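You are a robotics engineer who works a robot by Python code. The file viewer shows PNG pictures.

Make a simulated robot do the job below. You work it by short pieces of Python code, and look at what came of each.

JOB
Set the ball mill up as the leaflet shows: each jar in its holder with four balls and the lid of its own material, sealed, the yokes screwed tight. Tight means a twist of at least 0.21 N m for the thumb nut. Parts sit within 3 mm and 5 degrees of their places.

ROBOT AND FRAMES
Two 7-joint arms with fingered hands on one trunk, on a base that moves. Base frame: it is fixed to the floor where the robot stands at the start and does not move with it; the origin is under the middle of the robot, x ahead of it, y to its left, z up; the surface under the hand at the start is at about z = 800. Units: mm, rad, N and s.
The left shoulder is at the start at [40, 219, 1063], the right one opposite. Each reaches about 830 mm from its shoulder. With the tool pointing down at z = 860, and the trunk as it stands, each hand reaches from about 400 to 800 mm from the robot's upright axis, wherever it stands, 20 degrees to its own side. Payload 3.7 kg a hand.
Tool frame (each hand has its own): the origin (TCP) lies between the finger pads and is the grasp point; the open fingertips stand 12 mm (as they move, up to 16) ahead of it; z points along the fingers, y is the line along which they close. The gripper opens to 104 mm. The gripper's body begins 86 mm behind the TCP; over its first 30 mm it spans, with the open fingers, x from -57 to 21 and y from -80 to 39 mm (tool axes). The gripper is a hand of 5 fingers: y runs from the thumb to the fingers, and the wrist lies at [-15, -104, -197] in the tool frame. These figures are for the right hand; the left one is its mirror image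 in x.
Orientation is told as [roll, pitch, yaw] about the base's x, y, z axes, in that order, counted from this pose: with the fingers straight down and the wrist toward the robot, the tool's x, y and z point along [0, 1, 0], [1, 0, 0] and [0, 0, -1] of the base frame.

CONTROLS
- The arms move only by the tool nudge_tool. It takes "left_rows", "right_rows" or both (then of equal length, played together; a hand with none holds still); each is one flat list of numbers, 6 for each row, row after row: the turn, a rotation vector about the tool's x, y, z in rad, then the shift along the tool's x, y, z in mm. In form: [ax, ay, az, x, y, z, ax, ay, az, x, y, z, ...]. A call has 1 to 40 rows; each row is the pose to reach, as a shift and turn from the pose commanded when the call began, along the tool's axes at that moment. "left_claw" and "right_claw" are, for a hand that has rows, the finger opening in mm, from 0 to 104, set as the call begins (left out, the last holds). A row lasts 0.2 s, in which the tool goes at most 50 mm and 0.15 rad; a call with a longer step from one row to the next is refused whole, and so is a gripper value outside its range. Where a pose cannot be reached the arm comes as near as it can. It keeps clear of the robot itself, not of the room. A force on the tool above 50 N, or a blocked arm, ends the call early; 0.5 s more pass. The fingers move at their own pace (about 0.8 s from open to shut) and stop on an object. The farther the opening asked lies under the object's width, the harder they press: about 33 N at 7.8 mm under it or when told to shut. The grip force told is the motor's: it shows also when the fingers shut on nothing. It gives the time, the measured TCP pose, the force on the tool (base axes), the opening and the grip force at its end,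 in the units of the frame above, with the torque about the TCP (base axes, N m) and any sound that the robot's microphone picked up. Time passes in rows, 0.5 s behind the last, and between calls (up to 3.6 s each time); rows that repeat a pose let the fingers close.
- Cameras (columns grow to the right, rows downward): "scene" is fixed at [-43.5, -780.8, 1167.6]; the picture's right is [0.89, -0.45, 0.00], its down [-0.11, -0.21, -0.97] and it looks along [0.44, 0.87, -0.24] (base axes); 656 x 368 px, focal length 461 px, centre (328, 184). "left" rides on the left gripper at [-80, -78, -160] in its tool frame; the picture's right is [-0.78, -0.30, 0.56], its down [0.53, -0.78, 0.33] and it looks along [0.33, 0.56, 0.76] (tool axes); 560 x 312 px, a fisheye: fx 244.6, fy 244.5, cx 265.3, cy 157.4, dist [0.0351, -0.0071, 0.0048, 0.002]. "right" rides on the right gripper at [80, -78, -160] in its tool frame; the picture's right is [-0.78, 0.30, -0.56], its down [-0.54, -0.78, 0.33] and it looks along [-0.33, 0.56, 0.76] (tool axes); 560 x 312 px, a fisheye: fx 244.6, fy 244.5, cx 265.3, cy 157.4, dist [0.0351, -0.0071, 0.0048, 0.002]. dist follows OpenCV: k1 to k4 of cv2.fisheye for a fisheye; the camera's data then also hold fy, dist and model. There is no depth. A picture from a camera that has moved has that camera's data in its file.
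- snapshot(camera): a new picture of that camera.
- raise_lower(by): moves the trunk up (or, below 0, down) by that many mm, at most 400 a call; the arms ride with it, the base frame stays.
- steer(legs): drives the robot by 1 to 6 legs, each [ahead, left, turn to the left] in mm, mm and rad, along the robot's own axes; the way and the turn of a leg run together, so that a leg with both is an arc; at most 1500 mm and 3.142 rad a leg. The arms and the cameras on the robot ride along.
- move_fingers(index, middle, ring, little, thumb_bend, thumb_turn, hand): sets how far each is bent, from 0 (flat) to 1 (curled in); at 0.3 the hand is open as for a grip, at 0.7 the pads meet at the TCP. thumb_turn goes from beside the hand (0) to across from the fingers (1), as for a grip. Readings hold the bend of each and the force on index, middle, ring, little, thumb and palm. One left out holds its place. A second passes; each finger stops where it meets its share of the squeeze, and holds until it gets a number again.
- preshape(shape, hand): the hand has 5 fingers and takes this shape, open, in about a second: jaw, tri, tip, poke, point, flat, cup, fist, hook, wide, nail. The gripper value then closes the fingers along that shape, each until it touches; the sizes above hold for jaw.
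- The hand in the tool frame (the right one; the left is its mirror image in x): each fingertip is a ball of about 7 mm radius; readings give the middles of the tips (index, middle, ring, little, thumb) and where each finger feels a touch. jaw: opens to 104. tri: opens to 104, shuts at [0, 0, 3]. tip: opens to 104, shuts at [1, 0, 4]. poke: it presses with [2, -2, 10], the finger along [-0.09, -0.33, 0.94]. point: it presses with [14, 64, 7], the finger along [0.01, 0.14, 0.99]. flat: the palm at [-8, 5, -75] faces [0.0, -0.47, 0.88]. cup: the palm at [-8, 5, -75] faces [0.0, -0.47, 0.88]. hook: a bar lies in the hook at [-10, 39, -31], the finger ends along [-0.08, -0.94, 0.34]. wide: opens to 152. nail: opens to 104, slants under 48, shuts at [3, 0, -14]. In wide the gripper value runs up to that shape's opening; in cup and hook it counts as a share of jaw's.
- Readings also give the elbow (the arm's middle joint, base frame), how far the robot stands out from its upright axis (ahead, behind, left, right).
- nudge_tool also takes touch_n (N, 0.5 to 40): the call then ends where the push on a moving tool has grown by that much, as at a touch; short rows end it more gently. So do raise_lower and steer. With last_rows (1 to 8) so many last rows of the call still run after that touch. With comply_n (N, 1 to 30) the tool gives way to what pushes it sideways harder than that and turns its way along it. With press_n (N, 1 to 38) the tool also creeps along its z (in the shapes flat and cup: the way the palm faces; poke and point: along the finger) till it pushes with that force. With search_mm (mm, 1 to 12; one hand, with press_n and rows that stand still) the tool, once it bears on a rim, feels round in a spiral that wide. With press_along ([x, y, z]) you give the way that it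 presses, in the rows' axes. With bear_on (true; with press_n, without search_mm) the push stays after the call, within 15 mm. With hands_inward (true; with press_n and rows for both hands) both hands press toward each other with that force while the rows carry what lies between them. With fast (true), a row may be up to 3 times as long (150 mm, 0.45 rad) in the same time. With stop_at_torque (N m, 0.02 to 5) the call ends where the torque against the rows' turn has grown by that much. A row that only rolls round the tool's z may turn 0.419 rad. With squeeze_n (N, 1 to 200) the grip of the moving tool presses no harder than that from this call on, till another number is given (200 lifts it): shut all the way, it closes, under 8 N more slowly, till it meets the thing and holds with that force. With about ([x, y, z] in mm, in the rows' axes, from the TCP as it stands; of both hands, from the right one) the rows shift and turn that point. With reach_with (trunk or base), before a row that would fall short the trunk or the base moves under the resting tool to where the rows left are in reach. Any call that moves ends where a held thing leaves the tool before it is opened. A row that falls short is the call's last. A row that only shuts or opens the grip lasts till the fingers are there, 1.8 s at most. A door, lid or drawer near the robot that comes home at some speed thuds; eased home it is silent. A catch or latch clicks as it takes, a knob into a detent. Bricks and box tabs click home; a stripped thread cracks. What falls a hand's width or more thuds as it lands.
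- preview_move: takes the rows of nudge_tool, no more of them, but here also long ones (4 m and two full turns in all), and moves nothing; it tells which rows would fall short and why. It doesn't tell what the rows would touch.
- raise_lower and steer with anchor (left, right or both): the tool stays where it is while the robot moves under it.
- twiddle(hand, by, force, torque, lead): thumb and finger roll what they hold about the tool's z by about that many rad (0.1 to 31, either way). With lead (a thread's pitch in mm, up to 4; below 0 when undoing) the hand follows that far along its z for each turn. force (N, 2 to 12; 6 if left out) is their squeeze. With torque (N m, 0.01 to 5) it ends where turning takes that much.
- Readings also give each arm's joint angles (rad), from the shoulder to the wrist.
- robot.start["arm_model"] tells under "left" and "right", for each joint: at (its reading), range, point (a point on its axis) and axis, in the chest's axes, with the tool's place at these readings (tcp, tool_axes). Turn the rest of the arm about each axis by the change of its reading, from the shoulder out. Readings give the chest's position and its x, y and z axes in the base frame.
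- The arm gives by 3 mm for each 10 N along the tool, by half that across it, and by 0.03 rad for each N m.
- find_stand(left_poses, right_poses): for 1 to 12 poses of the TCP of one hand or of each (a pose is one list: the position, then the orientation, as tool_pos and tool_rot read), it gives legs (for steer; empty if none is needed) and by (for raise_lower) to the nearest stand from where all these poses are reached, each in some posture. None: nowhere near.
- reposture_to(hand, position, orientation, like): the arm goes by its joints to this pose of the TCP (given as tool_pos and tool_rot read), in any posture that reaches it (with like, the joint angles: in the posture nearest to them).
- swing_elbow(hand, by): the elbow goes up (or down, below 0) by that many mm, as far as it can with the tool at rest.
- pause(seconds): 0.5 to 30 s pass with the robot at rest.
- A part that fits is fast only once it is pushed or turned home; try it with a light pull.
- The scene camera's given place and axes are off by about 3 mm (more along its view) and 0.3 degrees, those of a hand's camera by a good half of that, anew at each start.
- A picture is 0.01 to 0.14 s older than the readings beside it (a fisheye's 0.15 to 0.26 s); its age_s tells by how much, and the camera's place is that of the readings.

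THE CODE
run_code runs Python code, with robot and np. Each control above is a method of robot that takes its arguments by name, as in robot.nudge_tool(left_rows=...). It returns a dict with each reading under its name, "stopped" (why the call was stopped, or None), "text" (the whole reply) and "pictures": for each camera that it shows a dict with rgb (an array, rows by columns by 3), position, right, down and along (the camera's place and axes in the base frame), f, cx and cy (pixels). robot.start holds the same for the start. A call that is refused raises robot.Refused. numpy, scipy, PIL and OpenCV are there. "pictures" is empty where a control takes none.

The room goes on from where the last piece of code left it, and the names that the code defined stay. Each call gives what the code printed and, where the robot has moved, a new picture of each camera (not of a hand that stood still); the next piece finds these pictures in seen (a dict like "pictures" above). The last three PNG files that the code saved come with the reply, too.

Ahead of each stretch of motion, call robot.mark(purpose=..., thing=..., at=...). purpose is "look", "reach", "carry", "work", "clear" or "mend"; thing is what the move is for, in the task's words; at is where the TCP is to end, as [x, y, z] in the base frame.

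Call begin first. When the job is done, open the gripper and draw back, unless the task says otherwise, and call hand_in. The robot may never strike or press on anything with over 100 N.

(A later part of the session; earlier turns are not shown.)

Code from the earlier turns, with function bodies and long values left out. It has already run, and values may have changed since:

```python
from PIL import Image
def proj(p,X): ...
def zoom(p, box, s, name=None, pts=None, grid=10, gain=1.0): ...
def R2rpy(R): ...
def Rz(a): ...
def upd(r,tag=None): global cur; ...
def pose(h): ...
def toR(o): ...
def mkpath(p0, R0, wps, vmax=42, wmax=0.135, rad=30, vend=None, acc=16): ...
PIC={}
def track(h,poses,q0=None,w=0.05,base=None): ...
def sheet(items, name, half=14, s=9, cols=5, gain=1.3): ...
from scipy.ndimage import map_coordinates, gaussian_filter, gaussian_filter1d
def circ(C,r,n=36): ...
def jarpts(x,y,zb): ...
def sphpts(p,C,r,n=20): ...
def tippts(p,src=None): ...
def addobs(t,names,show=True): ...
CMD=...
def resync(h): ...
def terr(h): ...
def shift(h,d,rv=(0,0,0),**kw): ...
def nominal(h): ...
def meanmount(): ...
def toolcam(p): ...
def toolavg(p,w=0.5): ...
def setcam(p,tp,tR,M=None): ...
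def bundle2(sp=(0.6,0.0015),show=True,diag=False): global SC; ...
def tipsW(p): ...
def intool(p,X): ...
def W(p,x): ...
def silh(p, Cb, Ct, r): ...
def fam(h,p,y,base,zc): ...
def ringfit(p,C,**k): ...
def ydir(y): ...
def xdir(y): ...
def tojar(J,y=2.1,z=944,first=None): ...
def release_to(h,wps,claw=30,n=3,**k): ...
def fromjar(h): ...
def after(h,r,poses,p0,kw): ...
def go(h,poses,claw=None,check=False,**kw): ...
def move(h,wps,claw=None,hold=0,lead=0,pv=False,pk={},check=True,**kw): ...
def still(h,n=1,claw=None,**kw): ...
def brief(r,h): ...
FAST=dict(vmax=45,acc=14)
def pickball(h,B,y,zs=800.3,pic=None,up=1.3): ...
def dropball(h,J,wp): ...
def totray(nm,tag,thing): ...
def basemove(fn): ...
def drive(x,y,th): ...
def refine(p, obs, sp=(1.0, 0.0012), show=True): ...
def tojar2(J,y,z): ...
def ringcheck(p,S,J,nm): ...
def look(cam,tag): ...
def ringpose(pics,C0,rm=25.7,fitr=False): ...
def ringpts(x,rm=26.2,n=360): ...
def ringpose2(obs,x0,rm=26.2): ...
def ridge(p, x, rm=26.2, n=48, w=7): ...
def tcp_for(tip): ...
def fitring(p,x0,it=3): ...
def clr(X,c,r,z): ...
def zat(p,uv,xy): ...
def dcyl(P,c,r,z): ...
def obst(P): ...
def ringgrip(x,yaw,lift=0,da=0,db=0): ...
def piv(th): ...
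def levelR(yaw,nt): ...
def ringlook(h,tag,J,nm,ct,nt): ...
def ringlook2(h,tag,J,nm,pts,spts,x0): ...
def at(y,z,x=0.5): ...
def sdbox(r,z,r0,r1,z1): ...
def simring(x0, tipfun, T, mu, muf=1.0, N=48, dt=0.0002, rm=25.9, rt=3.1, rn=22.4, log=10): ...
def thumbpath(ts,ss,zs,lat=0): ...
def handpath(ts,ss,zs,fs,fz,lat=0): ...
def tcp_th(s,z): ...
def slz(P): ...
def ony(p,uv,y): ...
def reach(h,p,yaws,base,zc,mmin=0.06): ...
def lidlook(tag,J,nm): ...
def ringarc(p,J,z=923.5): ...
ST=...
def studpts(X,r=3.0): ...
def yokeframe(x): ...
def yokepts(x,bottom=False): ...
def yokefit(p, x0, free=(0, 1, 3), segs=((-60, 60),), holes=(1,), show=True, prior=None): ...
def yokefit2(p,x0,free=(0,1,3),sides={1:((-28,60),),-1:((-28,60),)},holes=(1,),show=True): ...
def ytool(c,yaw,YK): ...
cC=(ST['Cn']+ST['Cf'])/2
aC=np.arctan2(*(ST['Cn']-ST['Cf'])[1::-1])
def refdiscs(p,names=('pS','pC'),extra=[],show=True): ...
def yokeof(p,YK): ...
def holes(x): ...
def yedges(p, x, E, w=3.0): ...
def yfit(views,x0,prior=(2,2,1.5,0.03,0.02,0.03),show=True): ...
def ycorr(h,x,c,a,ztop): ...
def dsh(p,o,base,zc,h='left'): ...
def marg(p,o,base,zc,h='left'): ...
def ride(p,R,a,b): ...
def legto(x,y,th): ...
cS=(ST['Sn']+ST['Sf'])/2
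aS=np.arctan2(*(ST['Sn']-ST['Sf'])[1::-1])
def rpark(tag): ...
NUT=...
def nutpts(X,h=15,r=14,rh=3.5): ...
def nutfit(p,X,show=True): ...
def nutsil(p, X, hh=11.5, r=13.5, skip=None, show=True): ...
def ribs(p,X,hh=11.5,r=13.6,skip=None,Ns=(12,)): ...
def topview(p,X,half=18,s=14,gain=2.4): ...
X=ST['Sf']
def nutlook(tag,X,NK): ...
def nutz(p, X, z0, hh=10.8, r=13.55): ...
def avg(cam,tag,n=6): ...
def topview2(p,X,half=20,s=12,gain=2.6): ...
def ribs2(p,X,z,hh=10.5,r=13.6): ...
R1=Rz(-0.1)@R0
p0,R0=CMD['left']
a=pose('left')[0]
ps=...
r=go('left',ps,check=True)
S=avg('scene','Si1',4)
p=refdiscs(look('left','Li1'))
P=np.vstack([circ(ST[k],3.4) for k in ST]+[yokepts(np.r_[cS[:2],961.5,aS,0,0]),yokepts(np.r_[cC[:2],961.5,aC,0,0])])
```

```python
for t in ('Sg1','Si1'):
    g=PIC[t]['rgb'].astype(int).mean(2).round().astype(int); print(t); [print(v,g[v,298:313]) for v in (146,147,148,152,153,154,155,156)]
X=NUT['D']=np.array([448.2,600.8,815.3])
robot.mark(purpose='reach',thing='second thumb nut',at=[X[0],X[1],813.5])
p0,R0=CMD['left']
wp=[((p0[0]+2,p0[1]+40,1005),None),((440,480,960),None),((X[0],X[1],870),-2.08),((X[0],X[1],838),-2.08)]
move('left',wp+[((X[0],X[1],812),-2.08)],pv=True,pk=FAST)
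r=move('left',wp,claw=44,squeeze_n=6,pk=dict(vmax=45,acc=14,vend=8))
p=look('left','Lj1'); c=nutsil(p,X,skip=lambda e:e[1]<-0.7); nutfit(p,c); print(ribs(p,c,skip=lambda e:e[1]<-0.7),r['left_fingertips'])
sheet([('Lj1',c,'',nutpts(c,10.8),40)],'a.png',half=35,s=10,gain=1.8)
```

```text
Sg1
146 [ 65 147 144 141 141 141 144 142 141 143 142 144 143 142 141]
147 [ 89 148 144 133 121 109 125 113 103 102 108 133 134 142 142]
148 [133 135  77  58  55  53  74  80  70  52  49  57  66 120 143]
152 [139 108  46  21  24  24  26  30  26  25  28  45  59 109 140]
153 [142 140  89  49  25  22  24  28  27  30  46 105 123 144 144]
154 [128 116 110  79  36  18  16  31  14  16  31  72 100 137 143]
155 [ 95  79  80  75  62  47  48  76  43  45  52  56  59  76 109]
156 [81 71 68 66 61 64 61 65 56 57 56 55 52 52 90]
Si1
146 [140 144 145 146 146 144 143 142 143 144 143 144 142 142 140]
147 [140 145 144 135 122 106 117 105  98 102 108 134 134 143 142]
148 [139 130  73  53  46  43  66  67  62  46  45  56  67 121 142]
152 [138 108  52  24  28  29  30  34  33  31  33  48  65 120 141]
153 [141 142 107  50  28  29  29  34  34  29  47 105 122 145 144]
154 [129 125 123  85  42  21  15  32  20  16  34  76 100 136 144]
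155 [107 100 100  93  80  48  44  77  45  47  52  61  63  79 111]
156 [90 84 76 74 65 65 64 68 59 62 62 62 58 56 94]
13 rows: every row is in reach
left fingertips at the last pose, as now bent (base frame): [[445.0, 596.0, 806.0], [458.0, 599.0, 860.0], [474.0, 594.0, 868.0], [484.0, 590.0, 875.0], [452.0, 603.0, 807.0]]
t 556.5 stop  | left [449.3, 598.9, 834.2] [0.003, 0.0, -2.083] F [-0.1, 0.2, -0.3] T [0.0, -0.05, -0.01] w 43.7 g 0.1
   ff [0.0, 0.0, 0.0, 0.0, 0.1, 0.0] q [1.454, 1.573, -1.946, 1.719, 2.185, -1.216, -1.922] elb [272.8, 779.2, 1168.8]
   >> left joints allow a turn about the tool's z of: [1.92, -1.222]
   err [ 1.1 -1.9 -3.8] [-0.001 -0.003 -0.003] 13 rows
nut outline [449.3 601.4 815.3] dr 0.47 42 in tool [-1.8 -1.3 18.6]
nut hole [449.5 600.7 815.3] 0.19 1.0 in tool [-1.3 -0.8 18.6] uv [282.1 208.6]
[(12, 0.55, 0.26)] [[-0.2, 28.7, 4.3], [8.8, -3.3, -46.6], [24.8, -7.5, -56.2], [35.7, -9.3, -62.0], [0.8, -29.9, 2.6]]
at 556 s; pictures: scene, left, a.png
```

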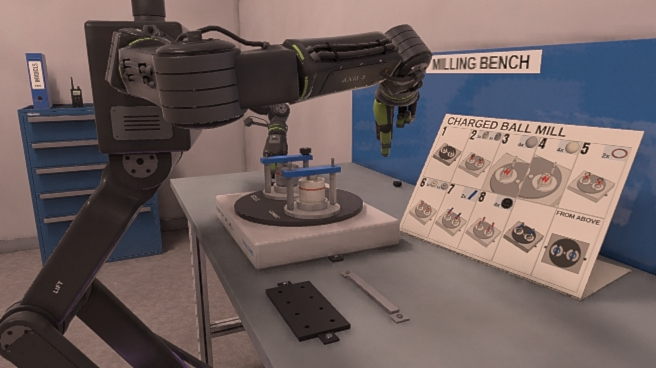

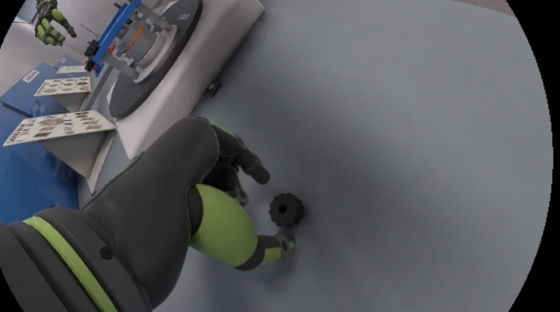

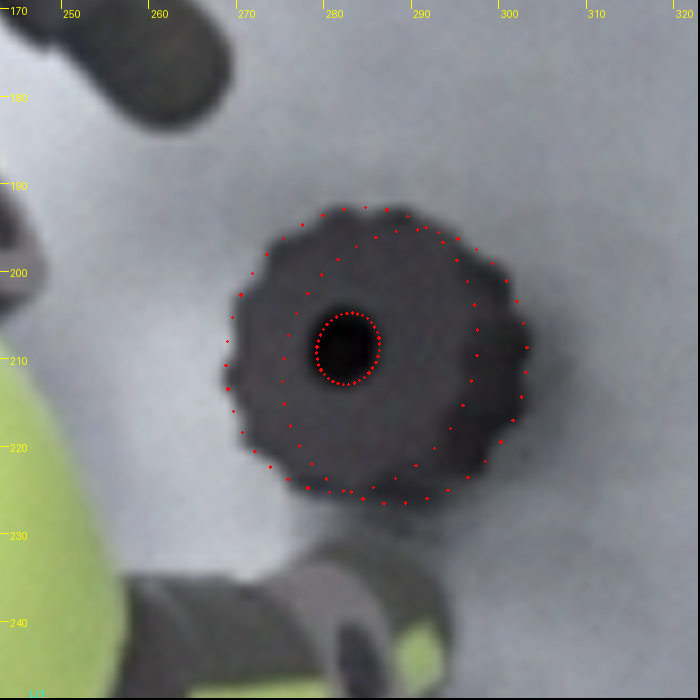

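```python
def nutpick(tag,c,want=(0.1,-0.5),ztcp=813.8,yaw=None,ztop=815.3):
    p=PIC[tag]; p0,R0=CMD['left']; dR=np.eye(3) if yaw is None else Rz(yaw-R2rpy(p['eR'])[2]); R1=dR@R0
    d=c-(p['ep']+dR@p['eR']@np.array([want[0],want[1],ztcp-ztop])); print('move',d.round(1)); n=max(2,int(np.ceil(-d[2]/5.0)))
    ks=1-(1-np.arange(1,n+1)/n)**1.4
    r=go('left',[(p0+np.r_[d[:2]*min(1,k*1.8),d[2]*k],R1) for k in ks],touch_n=2)
    q=look('left',tag+'b'); cc=nutsil(q,c,skip=lambda e:abs(e[1])>0.6); c2=nutfit(q,c); return q,(cc+c2)/2
def nutclose(tag,c):
    r=still('left',2,claw=12,squeeze_n=6); print(r['left_fingertips'])
    p=look('left',tag); cc=nutsil(p,c,skip=lambda e:abs(e[1])>0.6); c2=nutfit(p,c); c=(cc+c2)/2
    sheet([(tag,c,'',nutpts(c,10.8),35)],'a.png',half=35,s=10,gain=2.0); return p,c
q,c=nutpick('Lj1',np.array([449.4,601.0,815.3]))
if abs(intool(q,c)[0])<1.8 and intool(q,c)[2]<0.5: p,c=nutclose('Lj2',c)
```

```text
move [ -1.1   1.3 -20.1]
t 557.9 stop  | left [446.8, 602.2, 817.1] [0.003, 0.0, -2.083] F [-1.0, 0.4, 1.0] T [0.01, -0.01, 0.01] w 43.7 g 0.1
   ff [0.1, 0.0, 0.1, 0.1, 0.0, 0.1] q [1.415, 1.553, -1.969, 1.691, 2.201, -1.173, -1.965] elb [276.2, 778.6, 1165.7]
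   >> left joints allow a turn about the tool's z of: [1.92, -1.222]
   err [-0.3  0.1 -0.8] [-0.001 -0.003 -0.003] 5 rows
nut outline [448.8 602.3 815.3] dr 0.34 24 in tool [ 1.  -0.9  1.3]
nut hole [449.1 601.6 815.3] 0.26 1.0 in tool [ 1.7 -0.4  1.3] uv [268.1 206.3]
at 558 s; pictures: scene, left
```

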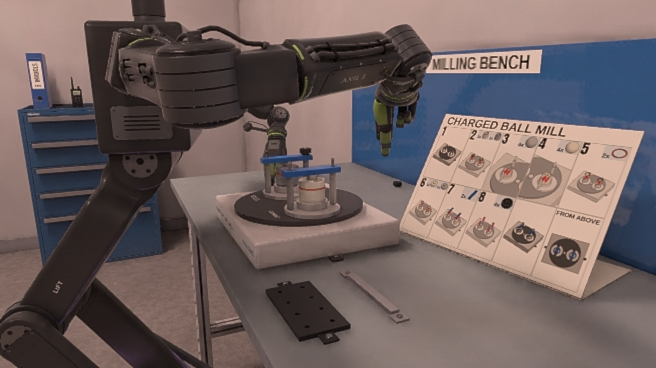

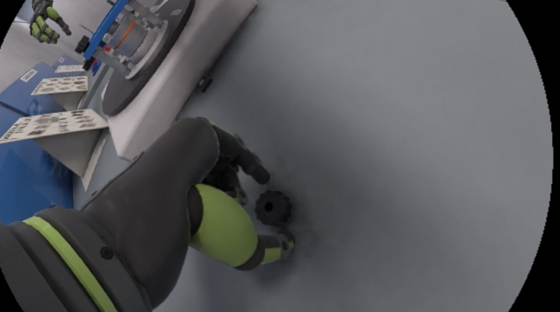

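```python
p0,R0=CMD['left']; d=R0@np.array([1.1,-0.1,0]); d[2]=-3.0
r=go('left',[(p0+d,R0)],touch_n=2)
p,c=nutclose('Lj2',c)
X=ST['Sn']; R1=toR(-2.2); NK=intool(p,c); print(NK)
t=np.r_[X[:2],1002]-R1@NK; p0,R0=CMD['left']
wp=[(p0+[0,0,60],R0),((400,470,990),None),(t+[4,16,16],R1),(t,R1)]
move('left',wp+[(t-[0,0,26],R1)],pv=True)
ps=mkpath(p0,R0,wp+[(t-[0,0,26],R1)]); print(track('left',ps)[-1])
```

```text
t 558.5 stop  | left [448.1, 603.2, 813.0] [0.003, 0.0, -2.083] F [0.6, -0.4, 0.3] T [-0.01, -0.02, -0.01] w 43.7 g 0.1
   ff [0.0, 0.0, 0.0, 0.1, 0.0, 0.1] q [1.41, 1.545, -1.97, 1.682, 2.206, -1.168, -1.972] elb [280.2, 776.2, 1169.4]
   >> left joints allow a turn about the tool's z of: [1.92, -1.222]
   err [ 0.   1.6 -1.9] [-0.001 -0.003 -0.003] 1 rows
t 559.8 stop  | left [447.7, 602.9, 812.9] [0.003, 0.0, -2.083] F [-0.2, 0.4, -1.2] T [-0.01, -0.02, 0.0] w 24.6 g 6.1
   ff [5.1, 0.0, 0.0, 0.0, 5.1, 0.1] q [1.41, 1.545, -1.97, 1.686, 2.206, -1.166, -1.972] elb [280.2, 776.2, 1169.4]
   >> left_mean force: [0.13, -0.22, 0.08] / left_touch: [[0.2, 15.4, 5.0], -, -, -, [-0.8, -12.5, 3.0]] / left joints allow a turn about the tool's z of: [1.92, -1.222]
   err [-0.4  1.3 -2. ] [-0.001 -0.003 -0.003] 2 rows
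[[0.7, 19.6, 3.8], [8.5, -4.2, -53.3], [24.6, -6.7, -60.6], [36.2, -8.0, -67.1], [0.0, -19.1, 2.6]]
nut outline [447.9 601.7 815.3] dr 0.25 22 in tool [ 0.1  0.8 -2.1]
nut hole [448.4 601.  815.3] 0.24 1.0 in tool [ 0.9  1.2 -2. ] uv [265.9 203.3]
[ 0.51541484  1.01609379 -2.04979618]
14 rows: every row is in reach
left fingertips at the last pose, as now bent (base frame): [[309.0, 250.0, 969.0], [329.0, 265.0, 1026.0], [345.0, 258.0, 1035.0], [354.0, 252.0, 1041.0], [332.0, 282.0, 970.0]]
(array([ 1.48422812,  0.85443602, -1.51445336,  2.37059386,  1.80045453, -1.01471369, -0.4694966 ]), 2.7269259354913667e-07, 1.0334903667095348e-09, array([ 443.35837812,  631.60060809, 1162.14817131]))
at 560 s; pictures: scene, left, a.png
```

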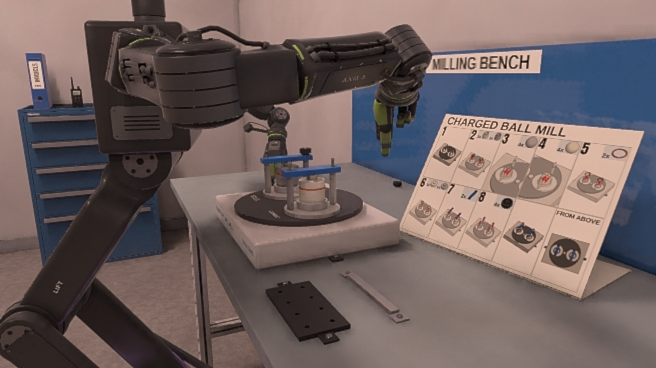

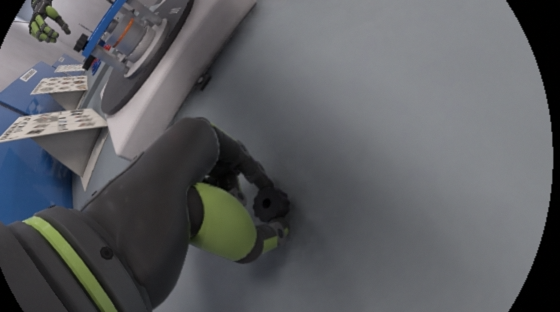

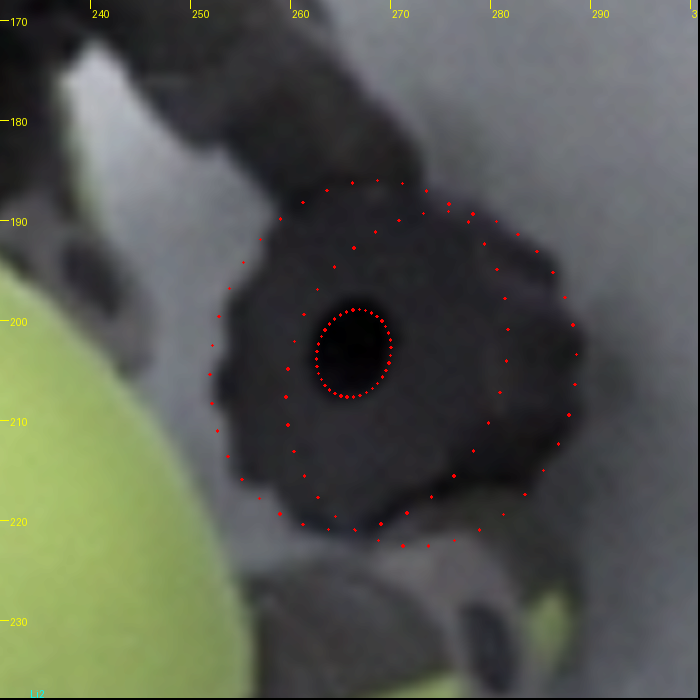

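```python
robot.mark(purpose='carry',thing='second thumb nut',at=[X[0],X[1],980])
r=move('left',wp,pk=dict(vmax=42,acc=10,vend=7))
NK=np.array([0.3,0.6,-2.6])
p,c=nutlook('Lk1',X,NK)
S=PIC['SLk1']; uv=proj(S,c-[0,0,8]); print(uv,proj(S,X)); g=S['rgb'].astype(int)[...,0]; u,v=np.round(uv).astype(int); print(np.arange(u-8,u+9)); [print(k,g[k,u-8:u+9]) for k in range(v-3,v+8)]
```

```text
t 564.1 stop  | left [321.1, 265.8, 998.5] [0.002, -0.002, -2.198] F [-0.8, -0.2, -0.7] T [0.01, -0.02, 0.0] w 24.2 g 6.6
   ff [5.3, 0.0, 0.0, 0.0, 5.3, 0.1] q [1.737, 0.855, -1.679, 2.377, 1.951, -0.915, -0.504] elb [440.8, 632.7, 1214.4]
   >> left_touch: [[-0.6, 14.6, 4.0], -, -, -, [-1.0, -12.9, 2.4]] / left joints allow a turn about the tool's z of: [3.316, -0.349]
   err [-0.1 -0.8 -1.5] [-0.003 -0.     0.002] 16 rows
refined [320.3 266.2 998.2] d [-0.7 -0.3  0.1] [ 0.0005  0.0001 -0.0044] res [[-0.2, 0.3], [0.3, -0.7]]
park shift 6 [ 0.18  0.21  0.83 -2.56  0.67 -0.14]
nut hole [ 320.   264.9 1000.8] 0.2 1.0 in tool [ 0.6  1.3 -2.6] uv [265.8 202.9]
[ 320.2  265.6 1000.8] [321.  265.5 980.5]
[265.7707662  145.32759112] [266.27336059 150.31865072]
[258 259 260 261 262 263 264 265 266 267 268 269 270 271 272 273 274]
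142 [110  54  42  42  42  40  46  58  42  46  52  53  43  60 121 156 155]
143 [128  70  38  39  37  36  41  57  29  26  29  29  26  45 114 157 155]
144 [148 127  69  61  60  57  56  65  28  19  25  25  23  45 114 158 155]
145 [151 150  73  52  57  54  55  65  31  18  24  25  23  33  96 156 155]
146 [149 148  79  51  53  53  56  60  32  20  27  26  34  50 100 154 155]
147 [146 147 122  70  50  51  51  45  27  20  24  38  87 115 152 155 151]
148 [144 148 147 109  47  29  33  35  28  27  41  73 139 152 155 153 150]
149 [144 145 149 137  77  60  66  81  80  80 107 127 150 151 152 151 151]
150 [144 145 147 148 138 138 140 135 126 116 148 149 150 150 152 151 152]
151 [145 144 144 146 147 148 149 110  91  89 142 149 147 149 150 151 153]
152 [144 144 144 144 145 148 149  93  51  67 138 147 148 149 150 151 152]
at 564 s; pictures: scene, left, a.png
```

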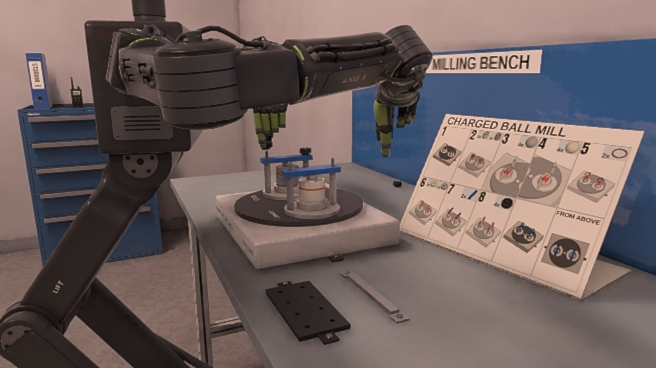

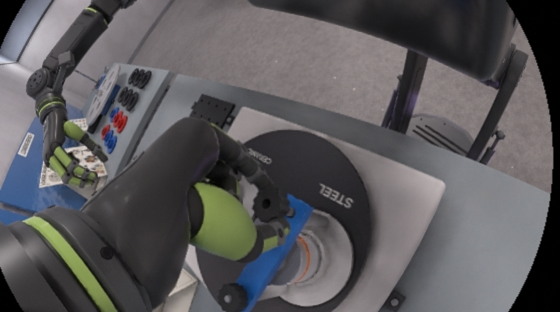

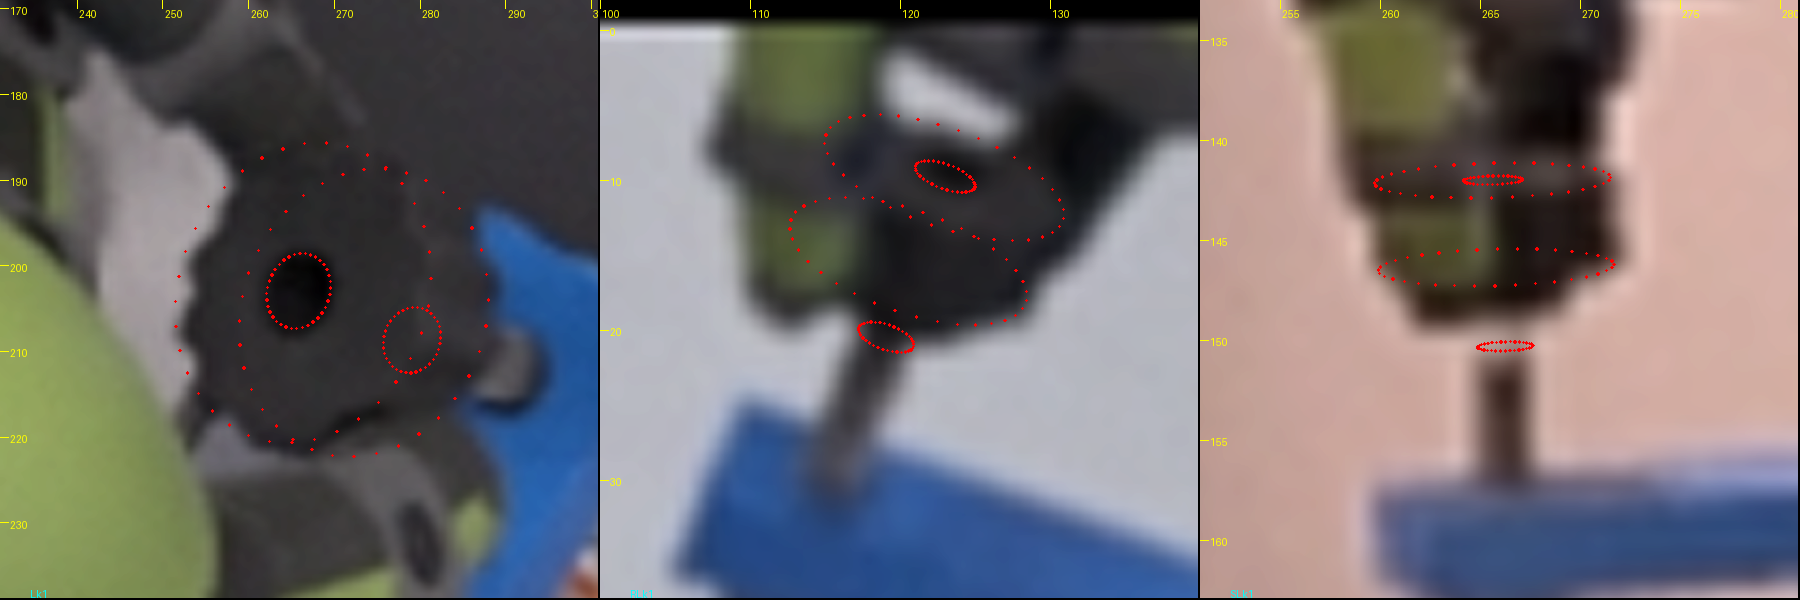

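```python
p=refdiscs(PIC['Lk1'],names=('pS',)); c2=nutfit(p,c); cs=nutsil(p,c2,hh=10.5,skip=lambda e:abs(e[1])>0.6)
p0,R0=CMD['left']; d=np.r_[X[:2]-(c2[:2]+cs[:2])/2,0]; print(d); d=np.clip(d,-1,1)
r=go('left',[(p0+d+[0,0,-z],R0) for z in (1.5,3,4.2,5.4,6.6,8,10,12.5,15,17,18.5,20,21.5,23)],touch_n=2.5)
def nutlook(tag,X,NK,names=('pS',)):
    p=refdiscs(look('left',tag),names=names); Rq=rpark('R'+tag); S=look('scene','S'+tag)
    c=p['ep']+p['eR']@NK; c2=nutfit(p,c); print(c.round(1),X)
    P=np.vstack([nutpts(c2,10.5),circ(X,3.3)])
    sheet([(tag,c,'',P,35),('R'+tag,c-[0,0,15],'',P,20),('S'+tag,c-[0,0,15],'',P,15)],'a.png',half=30,s=10,cols=3,gain=1.4); return p,c2
p,c=nutlook('Lk2',X,NK)
```

```text
refined [320.7 266.  998.2] d [-0.3 -0.5  0.1] [-0.0001  0.0001 -0.    ] res [[-0.0, -0.0]]
nut hole [ 320.4  264.7 1000.8] 0.2 1.0 in tool [ 0.6  1.3 -2.6] uv [265.8 202.9]
nut outline [ 320.7  266.2 1000.8] dr 0.34 19 in tool [-0.1 -0.2 -2.6]
[0.44054065 0.04661105 0.        ]
t 567.0 stop stopped in row 12 (left hand): the force on the tool changed by as muc | left [320.5, 265.8, 982.0] [0.002, -0.004, -2.198] F [-0.9, -1.1, 0.2] T [-0.03, 0.03, 0.02] w 22.2 g 6.2
   ff [5.8, 0.0, 0.0, 0.0, 4.4, 0.1] q [1.695, 0.855, -1.705, 2.377, 1.895, -0.892, -0.51] elb [440.2, 633.7, 1206.2]
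   >> left_touch: [[0.4, 14.7, 4.1], -, -, -, [-1.0, -12.8, 2.5]] / left joints allow a turn about the tool's z of: [3.316, -0.349]
   err [-1.1 -0.9  5. ] [-0.004  0.001  0.002] 14 rows
refined [321.2 266.7 981.5] d [0.4 0.2 0. ] [ 0.     -0.0001  0.    ] res [[-0.0, 0.0]]
park shift 6 [-0.01 -0.14  0.95 -2.03  0.87 -0.63]
nut hole [321.1 265.7 984.1] 0.23 0.7361111111111112 in tool [ 0.5  0.9 -2.6] uv [266.  203.3]
[321.1 266.  984.1] [321.  265.5 980.5]
at 567 s; pictures: scene, left, a.png
```

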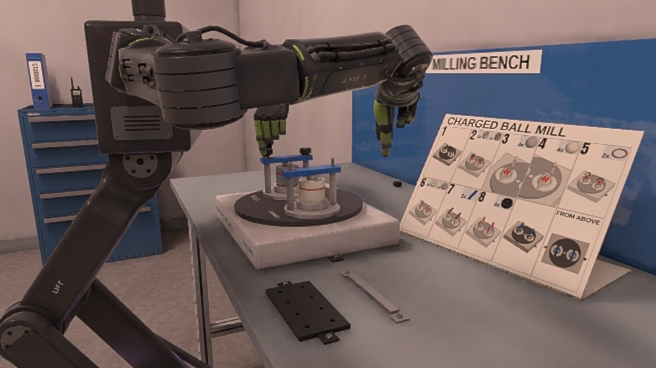

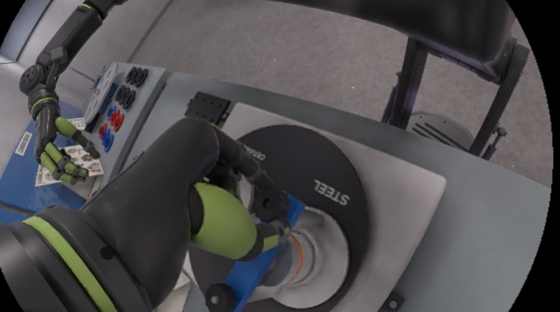

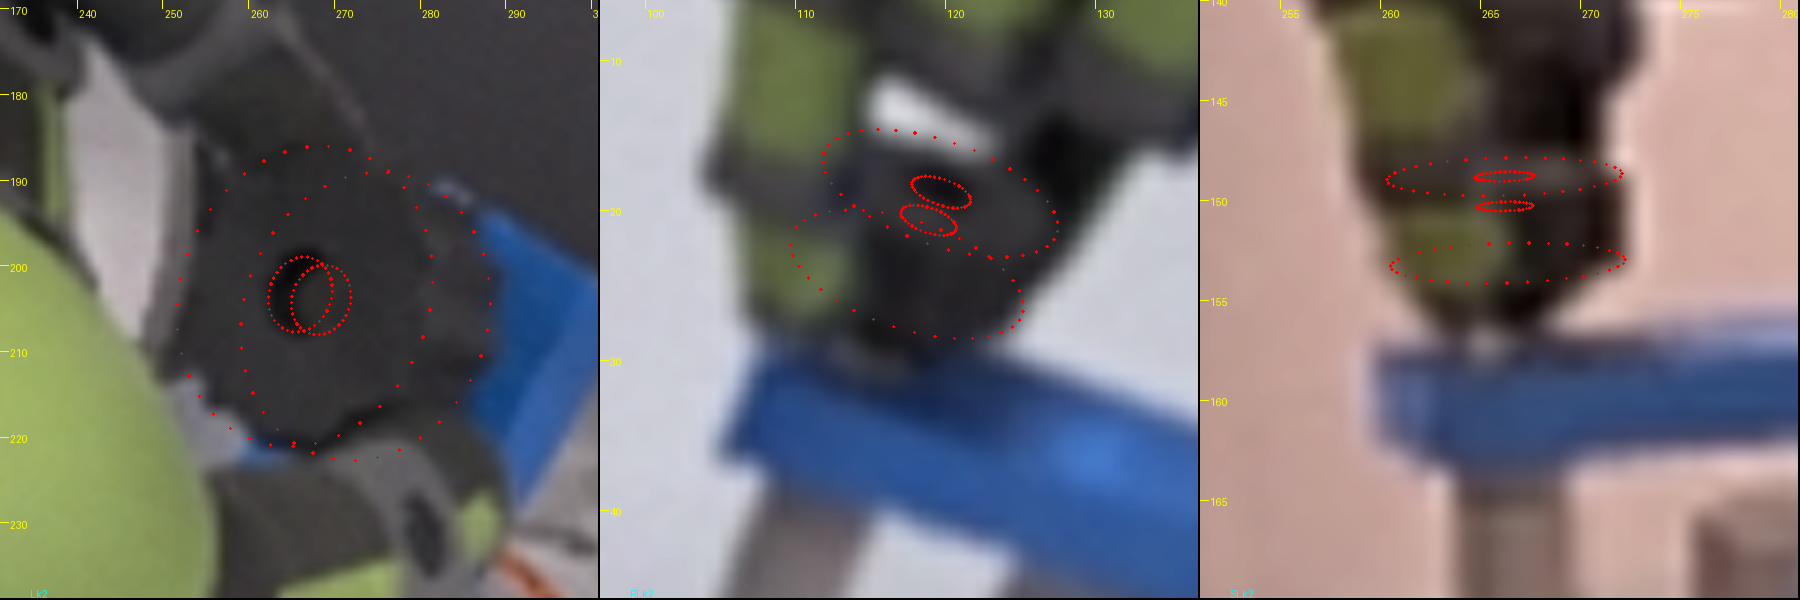

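```python
robot.mark(purpose='work',thing='second thumb nut',at=[X[0],X[1],976])
p0,R0=CMD['left']
r=go('left',[(p0+[-0.2,-0.4,0],R0)]*4,press_n=3)
p=refdiscs(look('left','Lk3'),names=('pS',)); print(nutz(p,X,982))
r=upd(robot.twiddle(hand='left',by=20,force=7,torque=0.07,lead=1.5)); brief(r,'left'); print(r['stopped']); resync('left')
p,c=nutlook('Lk4',X,NK); print(nutz(p,X,978),intool(p,X).round(1))
```

```text
t 568.1 stop  | left [321.3, 267.6, 980.1] [0.002, -0.004, -2.196] F [-0.8, -1.5, 2.2] T [-0.02, 0.01, -0.01] w 25.0 g 6.1
   ff [6.7, 0.1, 0.1, 0.0, 5.3, 0.0] q [1.691, 0.857, -1.707, 2.377, 1.892, -0.89, -0.511] elb [441.3, 630.9, 1205.0]
   >> left_mean force: [-1.87, -1.11, 2.93] / left_touch: [[0.8, 15.5, 4.1], -, -, -, [-1.4, -13.0, 2.1]] / left joints allow a turn about the tool's z of: [3.316, -0.349]
   err [-0.1  1.3 -1.9] [-0.004  0.001  0.004] 4 rows
refined [320.8 266.9 980.6] d [-1.  -0.4 -0. ] [-0.0001  0.0001 -0.    ] res [[0.0, -0.0]]
(983.14, [(21, 0.88), (17, -1.03)])
t 625.5 stop the twist at the wrist rose to the torque asked for | left [322.1, 267.4, 975.6] [0.002, -0.004, -2.198] F [-0.1, 0.4, -0.2] T [0.04, -0.01, -0.01] w 27.6 g 0.1
   ff [0.0, 0.0, 0.0, 0.1, 0.0, 0.0] q [1.679, 0.857, -1.716, 2.377, 1.874, -0.885, -0.513] elb [440.6, 632.7, 1199.0]
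   >> fingers rolled: 18.483 / strokes: 29
the twist at the wrist rose to the torque asked for
refined [321.7 267.4 975.5] d [-0.9 -0.3 -0.1] [-0.      0.0001 -0.    ] res [[0.0, -0.0]]
park shift 6 [ 0.64 -0.06  0.03 -0.6   0.93  0.6 ]
nut hole [321.9 268.5 978.1] 0.07 0.4027777777777778 in tool [-0.4 -1.  -2.6] uv [267.6 204.9]
[321.6 266.8 978.1] [321.  265.5 980.5]
(977.91, [(19, 1.97), (17, -0.79)]) [ 0.6  2.  -5. ]
at 625 s; pictures: scene, left, a.png
```

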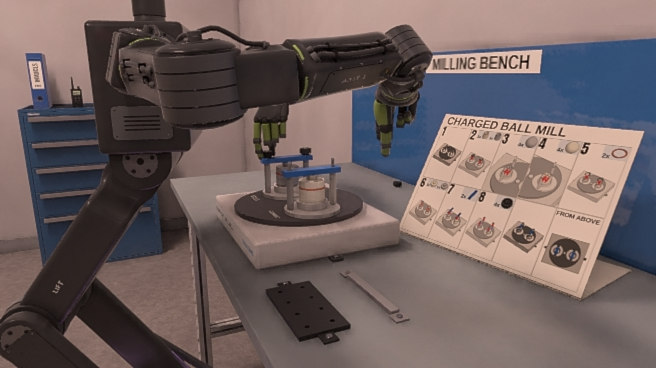

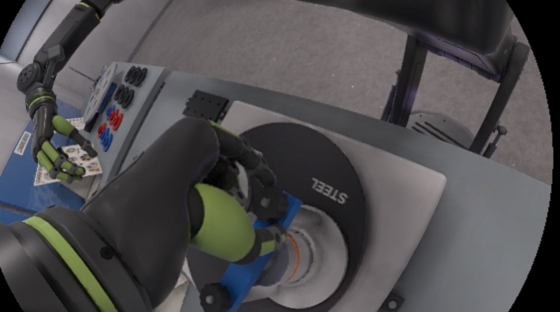

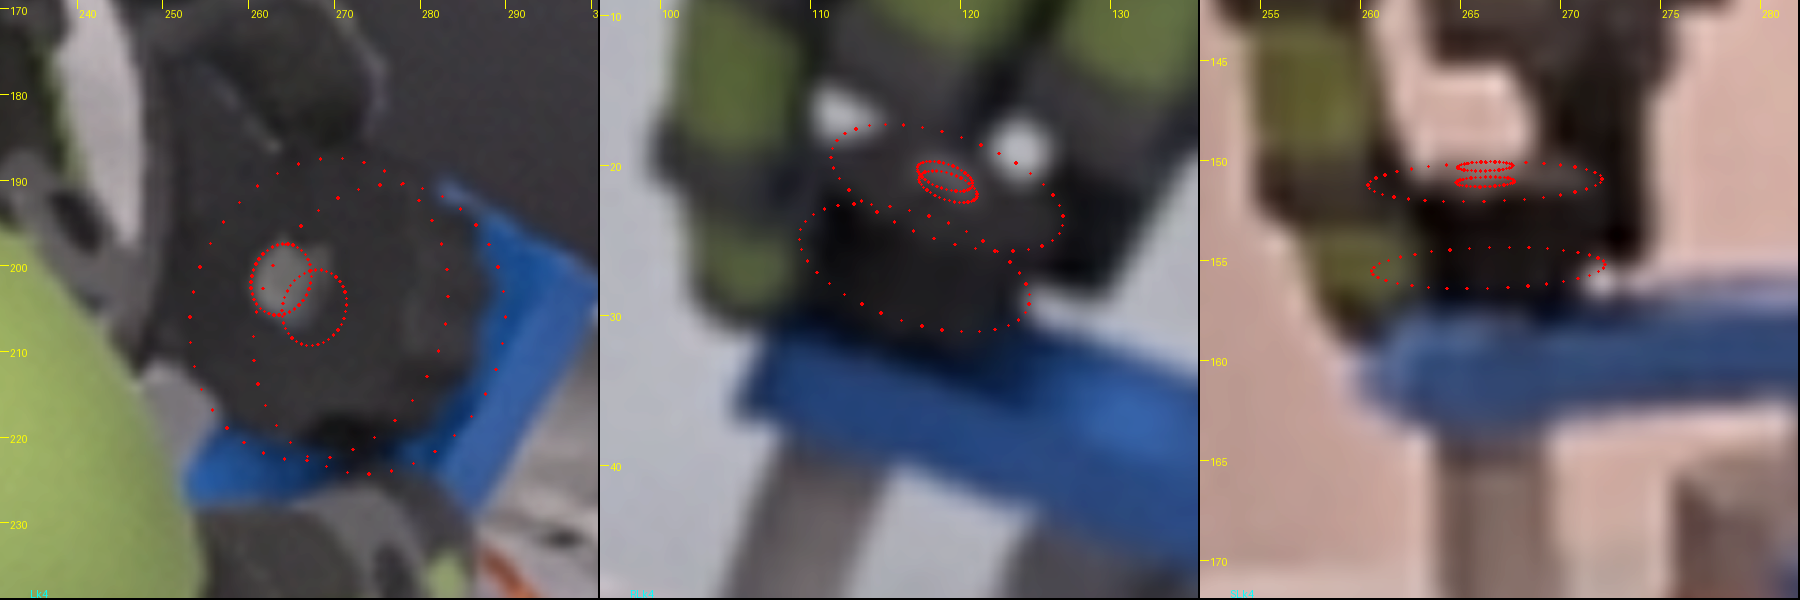

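```python
for t,k in (('La1','C'),('La2','C'),('Lz','C'),('Le1','C'),('Lc1','B'),('Le5','C')):
    try:
        c=nutsil(PIC[t],NUT[k],hh=10.5,show=False); print(t,k,c.round(1),ribs(PIC[t],c,hh=10.5))
    except Exception as e: print(t,k,e)
def panel(p,ys):
    a=p['rgb'].astype(float); bl=(a[...,2]-a[...,0])/(a[...,2]+a[...,0]+20); out=[]
    for y in ys:
        xs=np.arange(850,895,0.25); uv=proj(p,np.c_[xs,0*xs+y,0*xs+800.3]); I=map_coordinates(bl,[uv[:,1],uv[:,0]],order=1)
        if uv.min()>1 and uv[:,1].max()<310: out.append((y,xs[np.argmax(np.gradient(gaussian_filter1d(I,4)))]))
    return out
print(panel(PIC['La2'],[340,380,420,460,500])); print(panel(PIC['Le1'],[200,240,280,460,500])); print(panel(PIC['Lc1'],[60,100,220,240]))
Image.fromarray(np.hstack([topview(PIC['La2'],NUT['C'],s=10),topview(PIC['Le1'],NUT['C'],s=10),topview(PIC['Lc1'],NUT['B'],s=10,gain=3)])).save('a.png')
```

```text
La1 C [815.6 420.2 815.3] [(12, 0.36, 0.175)]
La2 C [814.8 421.9 815.3] [(12, 0.31, 0.177)]
Lz C [814.7 421.3 815.3] [(12, 0.36, 0.181)]
Le1 C [814.5 420.2 815.3] [(12, 0.45, 0.167)]
Lc1 B [801.9 247.8 815.3] [(12, 0.58, 0.194)]
Le5 C [814.1 422.  815.3] [(12, 0.37, 0.191)]
[(340, 870.75), (380, 872.25), (420, 874.0), (460, 875.5), (500, 877.0)]
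[(200, 858.75), (240, 866.25), (280, 851.25)]
[(60, 860.0), (100, 892.5), (220, 866.25)]
at 625 s; pictures: a.png
```

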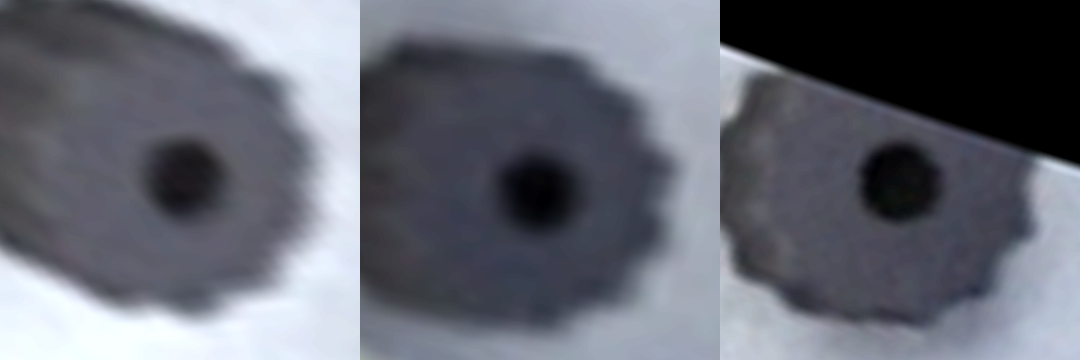

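```python
X=NUT['C']=np.array([815.0,421.2,815.3])
robot.mark(purpose='clear',thing='second thumb nut',at=[325,270,1005])
p0,R0=CMD['left']
wp=[(p0+[0,0,22],R0),(p0+[40,40,38],None),((640,400,970),None),((800,X[1],885),-0.085),((808,X[1],842),-0.085)]
move('left',wp+[((X[0],X[1],812),-0.085)],pv=True,pk=FAST)
robot.mark(purpose='reach',thing='third thumb nut',at=[X[0],X[1],813.5])
r=move('left',wp,claw=38,squeeze_n=6,lead=1,pk=dict(vmax=45,acc=12,vend=8))
p=look('left','Lm1'); c=nutsil(p,X,hh=10.5,skip=lambda e:e[1]<-0.7); c2=nutfit(p,c); print(ribs(p,c,hh=10.5,skip=lambda e:e[1]<-0.7),r['left_fingertips'])
S=look('scene','Sm1')
sheet([('Lm1',c,'',nutpts(c,10.5),40),('Sm1',c+[0,0,50],'',np.array([[874,421,z] for z in range(800,950,10)]),30)],'a.png',half=35,s=10,gain=1.8)
```

```text
21 rows: every row is in reach
left fingertips at the last pose, as now bent (base frame): [[837.0, 409.0, 810.0], [813.0, 427.0, 865.0], [812.0, 445.0, 873.0], [811.0, 456.0, 879.0], [795.0, 429.0, 811.0]]
t 631.3 stop  | left [807.0, 416.8, 843.1] [0.0, -0.003, -0.087] F [0.3, 0.3, -0.4] T [0.01, 0.0, 0.02] w 38.3 g 0.1
   ff [0.0, 0.0, 0.0, 0.0, 0.0, 0.0] q [1.436, 0.675, -1.838, 0.991, 1.192, -0.693, 0.81] elb [459.7, 582.3, 1142.6]
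   >> left joints allow a turn about the tool's z of: [0.175, -1.047]
   err [-1.  -4.4  1.1] [-0.    -0.003 -0.002] 23 rows
nut outline [814.  419.5 815.3] dr 0.57 42 in tool [ 3.2  6.6 27.8]
nut hole [814.3 420.  815.3] 0.27 1.0 in tool [ 3.8  6.9 27.8] uv [279.8 205.3]
[(12, 0.55, 0.169)] [[0.0, 26.2, 3.6], [8.6, -4.2, -47.7], [25.2, -6.8, -56.1], [36.8, -8.3, -62.0], [-0.2, -27.3, 2.3]]
at 631 s; pictures: scene, left, a.png
```

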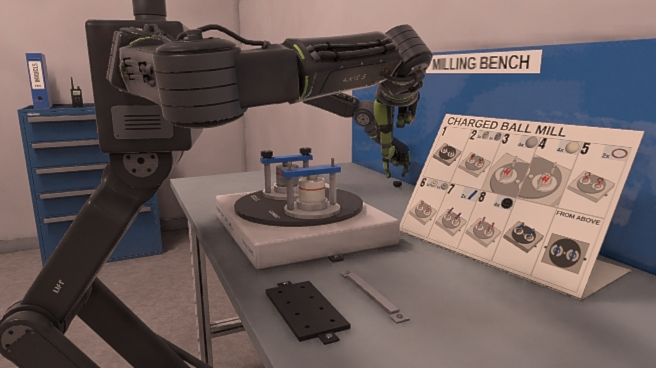

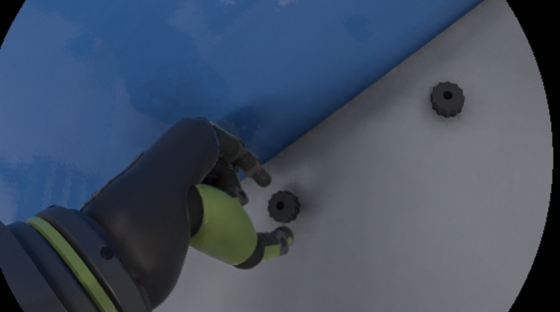

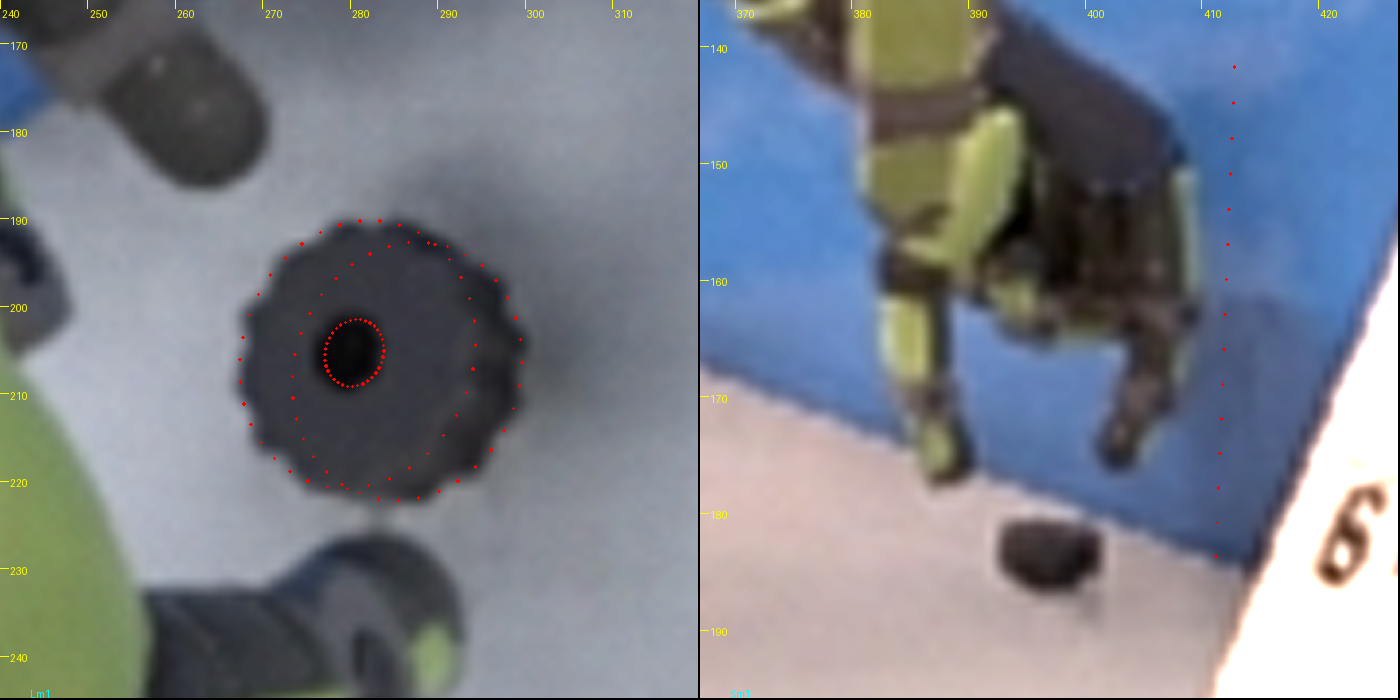

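```python
def nutpick(tag,c,want=(0.1,-0.3),ztcp=813.6,yaw=None,ztop=815.3):
    p=PIC[tag]; p0,R0=CMD['left']; dR=np.eye(3) if yaw is None else Rz(yaw-R2rpy(p['eR'])[2]); R1=dR@R0
    d=c-(p['ep']+dR@p['eR']@np.array([want[0],want[1],ztcp-ztop])); print('move',d.round(1)); n=max(2,int(np.ceil(-d[2]/4.0)))
    ks=np.interp(np.arange(1,n+1)/n,[0,0.15,0.75,1],[0,0.1,0.85,1])
    r=go('left',[(p0+np.r_[d[:2]*min(1,k*3.2),d[2]*k],R1) for k in ks],touch_n=2)
    q=look('left',tag+'b'); cc=nutsil(q,c,hh=10.5,skip=lambda e:abs(e[1])>0.6); c2=nutfit(q,c); return q,(cc+c2)/2
q,c=nutpick('Lm1',(c+c2)/2,yaw=-0.092)
k=intool(q,c); print(k)
if abs(k[0])<1.5 and k[2]<-0.3: p,c=nutclose('Lm2',c)
```

```text
move [  7.4   2.7 -29.5]
t 633.3 stop  | left [817.5, 423.1, 816.1] [0.003, -0.001, -0.093] F [-0.4, 0.6, -0.1] T [-0.03, 0.0, -0.04] w 38.3 g 0.0
   ff [0.1, 0.0, 0.1, 0.1, 0.0, 0.0] q [1.365, 0.62, -1.81, 0.85, 1.246, -0.632, 0.709] elb [466.0, 564.9, 1121.2]
   >> left joints allow a turn about the tool's z of: [0.175, -0.873]
   err [ 2.1 -0.8  3.6] [ 0.003 -0.001 -0.003] 8 rows
nut outline [815.6 420.1 815.3] dr 0.38 22 in tool [-2.1 -1.5  0.5]
nut hole [816.  420.7 815.3] 0.27 1.0 in tool [-1.4 -1.1  0.5] uv [270.9 205.1]
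[-1.76196446 -1.31074438  0.54662664]
at 633 s; pictures: scene, left
```

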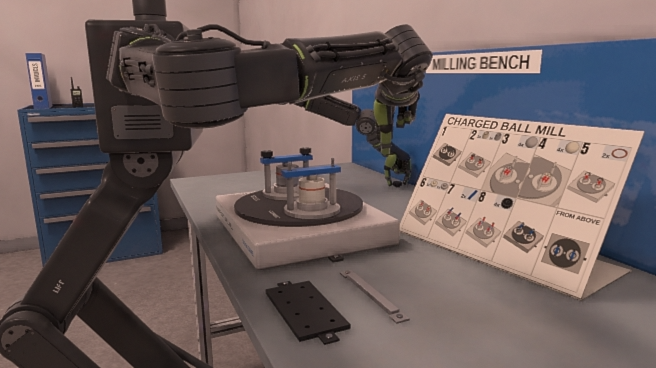

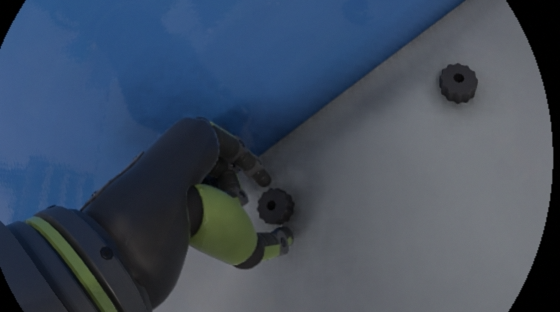

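```python
p0,R0=CMD['left']; d=R0@np.array([-1.7,-1.0,0]); d[2]=-2.2
r=go('left',[(p0+d,R0)],touch_n=2)
p,c=nutclose('Lm2',c)
X=ST['Cf']; R1=toR(-1.65); NK=intool(p,c); print(NK)
t=np.r_[X[:2],1002]-R1@NK; p0,R0=CMD['left']
wp=[(p0+[-12,0,60],R0),((620,270,990),None),(t+[14,10,16],R1),(t,R1)]
move('left',wp+[(t-[0,0,26],R1)],pv=True)
ps=mkpath(p0,R0,wp+[(t-[0,0,26],R1)]); print(track('left',ps)[-1])
```

```text
t 633.9 stop  | left [815.9, 420.2, 814.3] [0.003, -0.001, -0.093] F [0.5, 0.3, 0.0] T [-0.01, 0.01, -0.01] w 38.3 g 0.1
   ff [0.0, 0.0, 0.0, 0.1, 0.1, 0.1] q [1.361, 0.621, -1.813, 0.859, 1.232, -0.63, 0.726] elb [466.0, 564.9, 1121.2]
   >> left joints allow a turn about the tool's z of: [0.175, -0.873]
   err [ 1.6 -2.1  4. ] [ 0.003 -0.001 -0.003] 1 rows
t 635.2 stop  | left [815.8, 420.1, 814.2] [0.003, -0.001, -0.093] F [0.1, -0.6, 0.3] T [0.0, -0.01, 0.01] w 24.5 g 3.2
   ff [5.1, 0.0, 0.0, 0.1, 5.5, 0.0] q [1.361, 0.621, -1.813, 0.859, 1.232, -0.63, 0.726] elb [466.0, 564.9, 1121.2]
   >> left_mean force: [0.04, -0.09, -0.05] / left_touch: [[2.2, 15.0, 4.0], -, -, -, [0.1, -15.0, 2.9]] / left joints allow a turn about the tool's z of: [0.175, -0.873]
   err [ 1.5 -2.2  3.9] [ 0.003 -0.001 -0.003] 2 rows
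[[-0.3, 19.8, 4.1], [8.5, -3.5, -53.7], [25.0, -6.5, -62.1], [35.6, -8.7, -67.1], [0.5, -20.4, 3.1]]
nut outline [815.4 420.9 815.3] dr 0.44 22 in tool [ 1.2  0.5 -1.5]
nut hole [815.2 421.4 815.3] 0.21 1.0 in tool [ 1.7  0.3 -1.5] uv [265.8 204.9]
[ 1.47426439  0.44284859 -1.50943069]
18 rows: every row is in reach
left fingertips at the last pose, as now bent (base frame): [[410.0, 81.0, 971.0], [420.0, 105.0, 1029.0], [437.0, 106.0, 1037.0], [448.0, 106.0, 1042.0], [413.0, 122.0, 972.0]]
(array([ 1.4908811 ,  0.40219273, -1.5110945 ,  1.91506314,  1.40062736, -0.98357412,  0.18105424]), 1.5377770768953635e-08, 5.769064183828495e-11, array([ 483.4743082 ,  494.1861536 , 1158.27597194]))
at 635 s; pictures: scene, left, a.png
```

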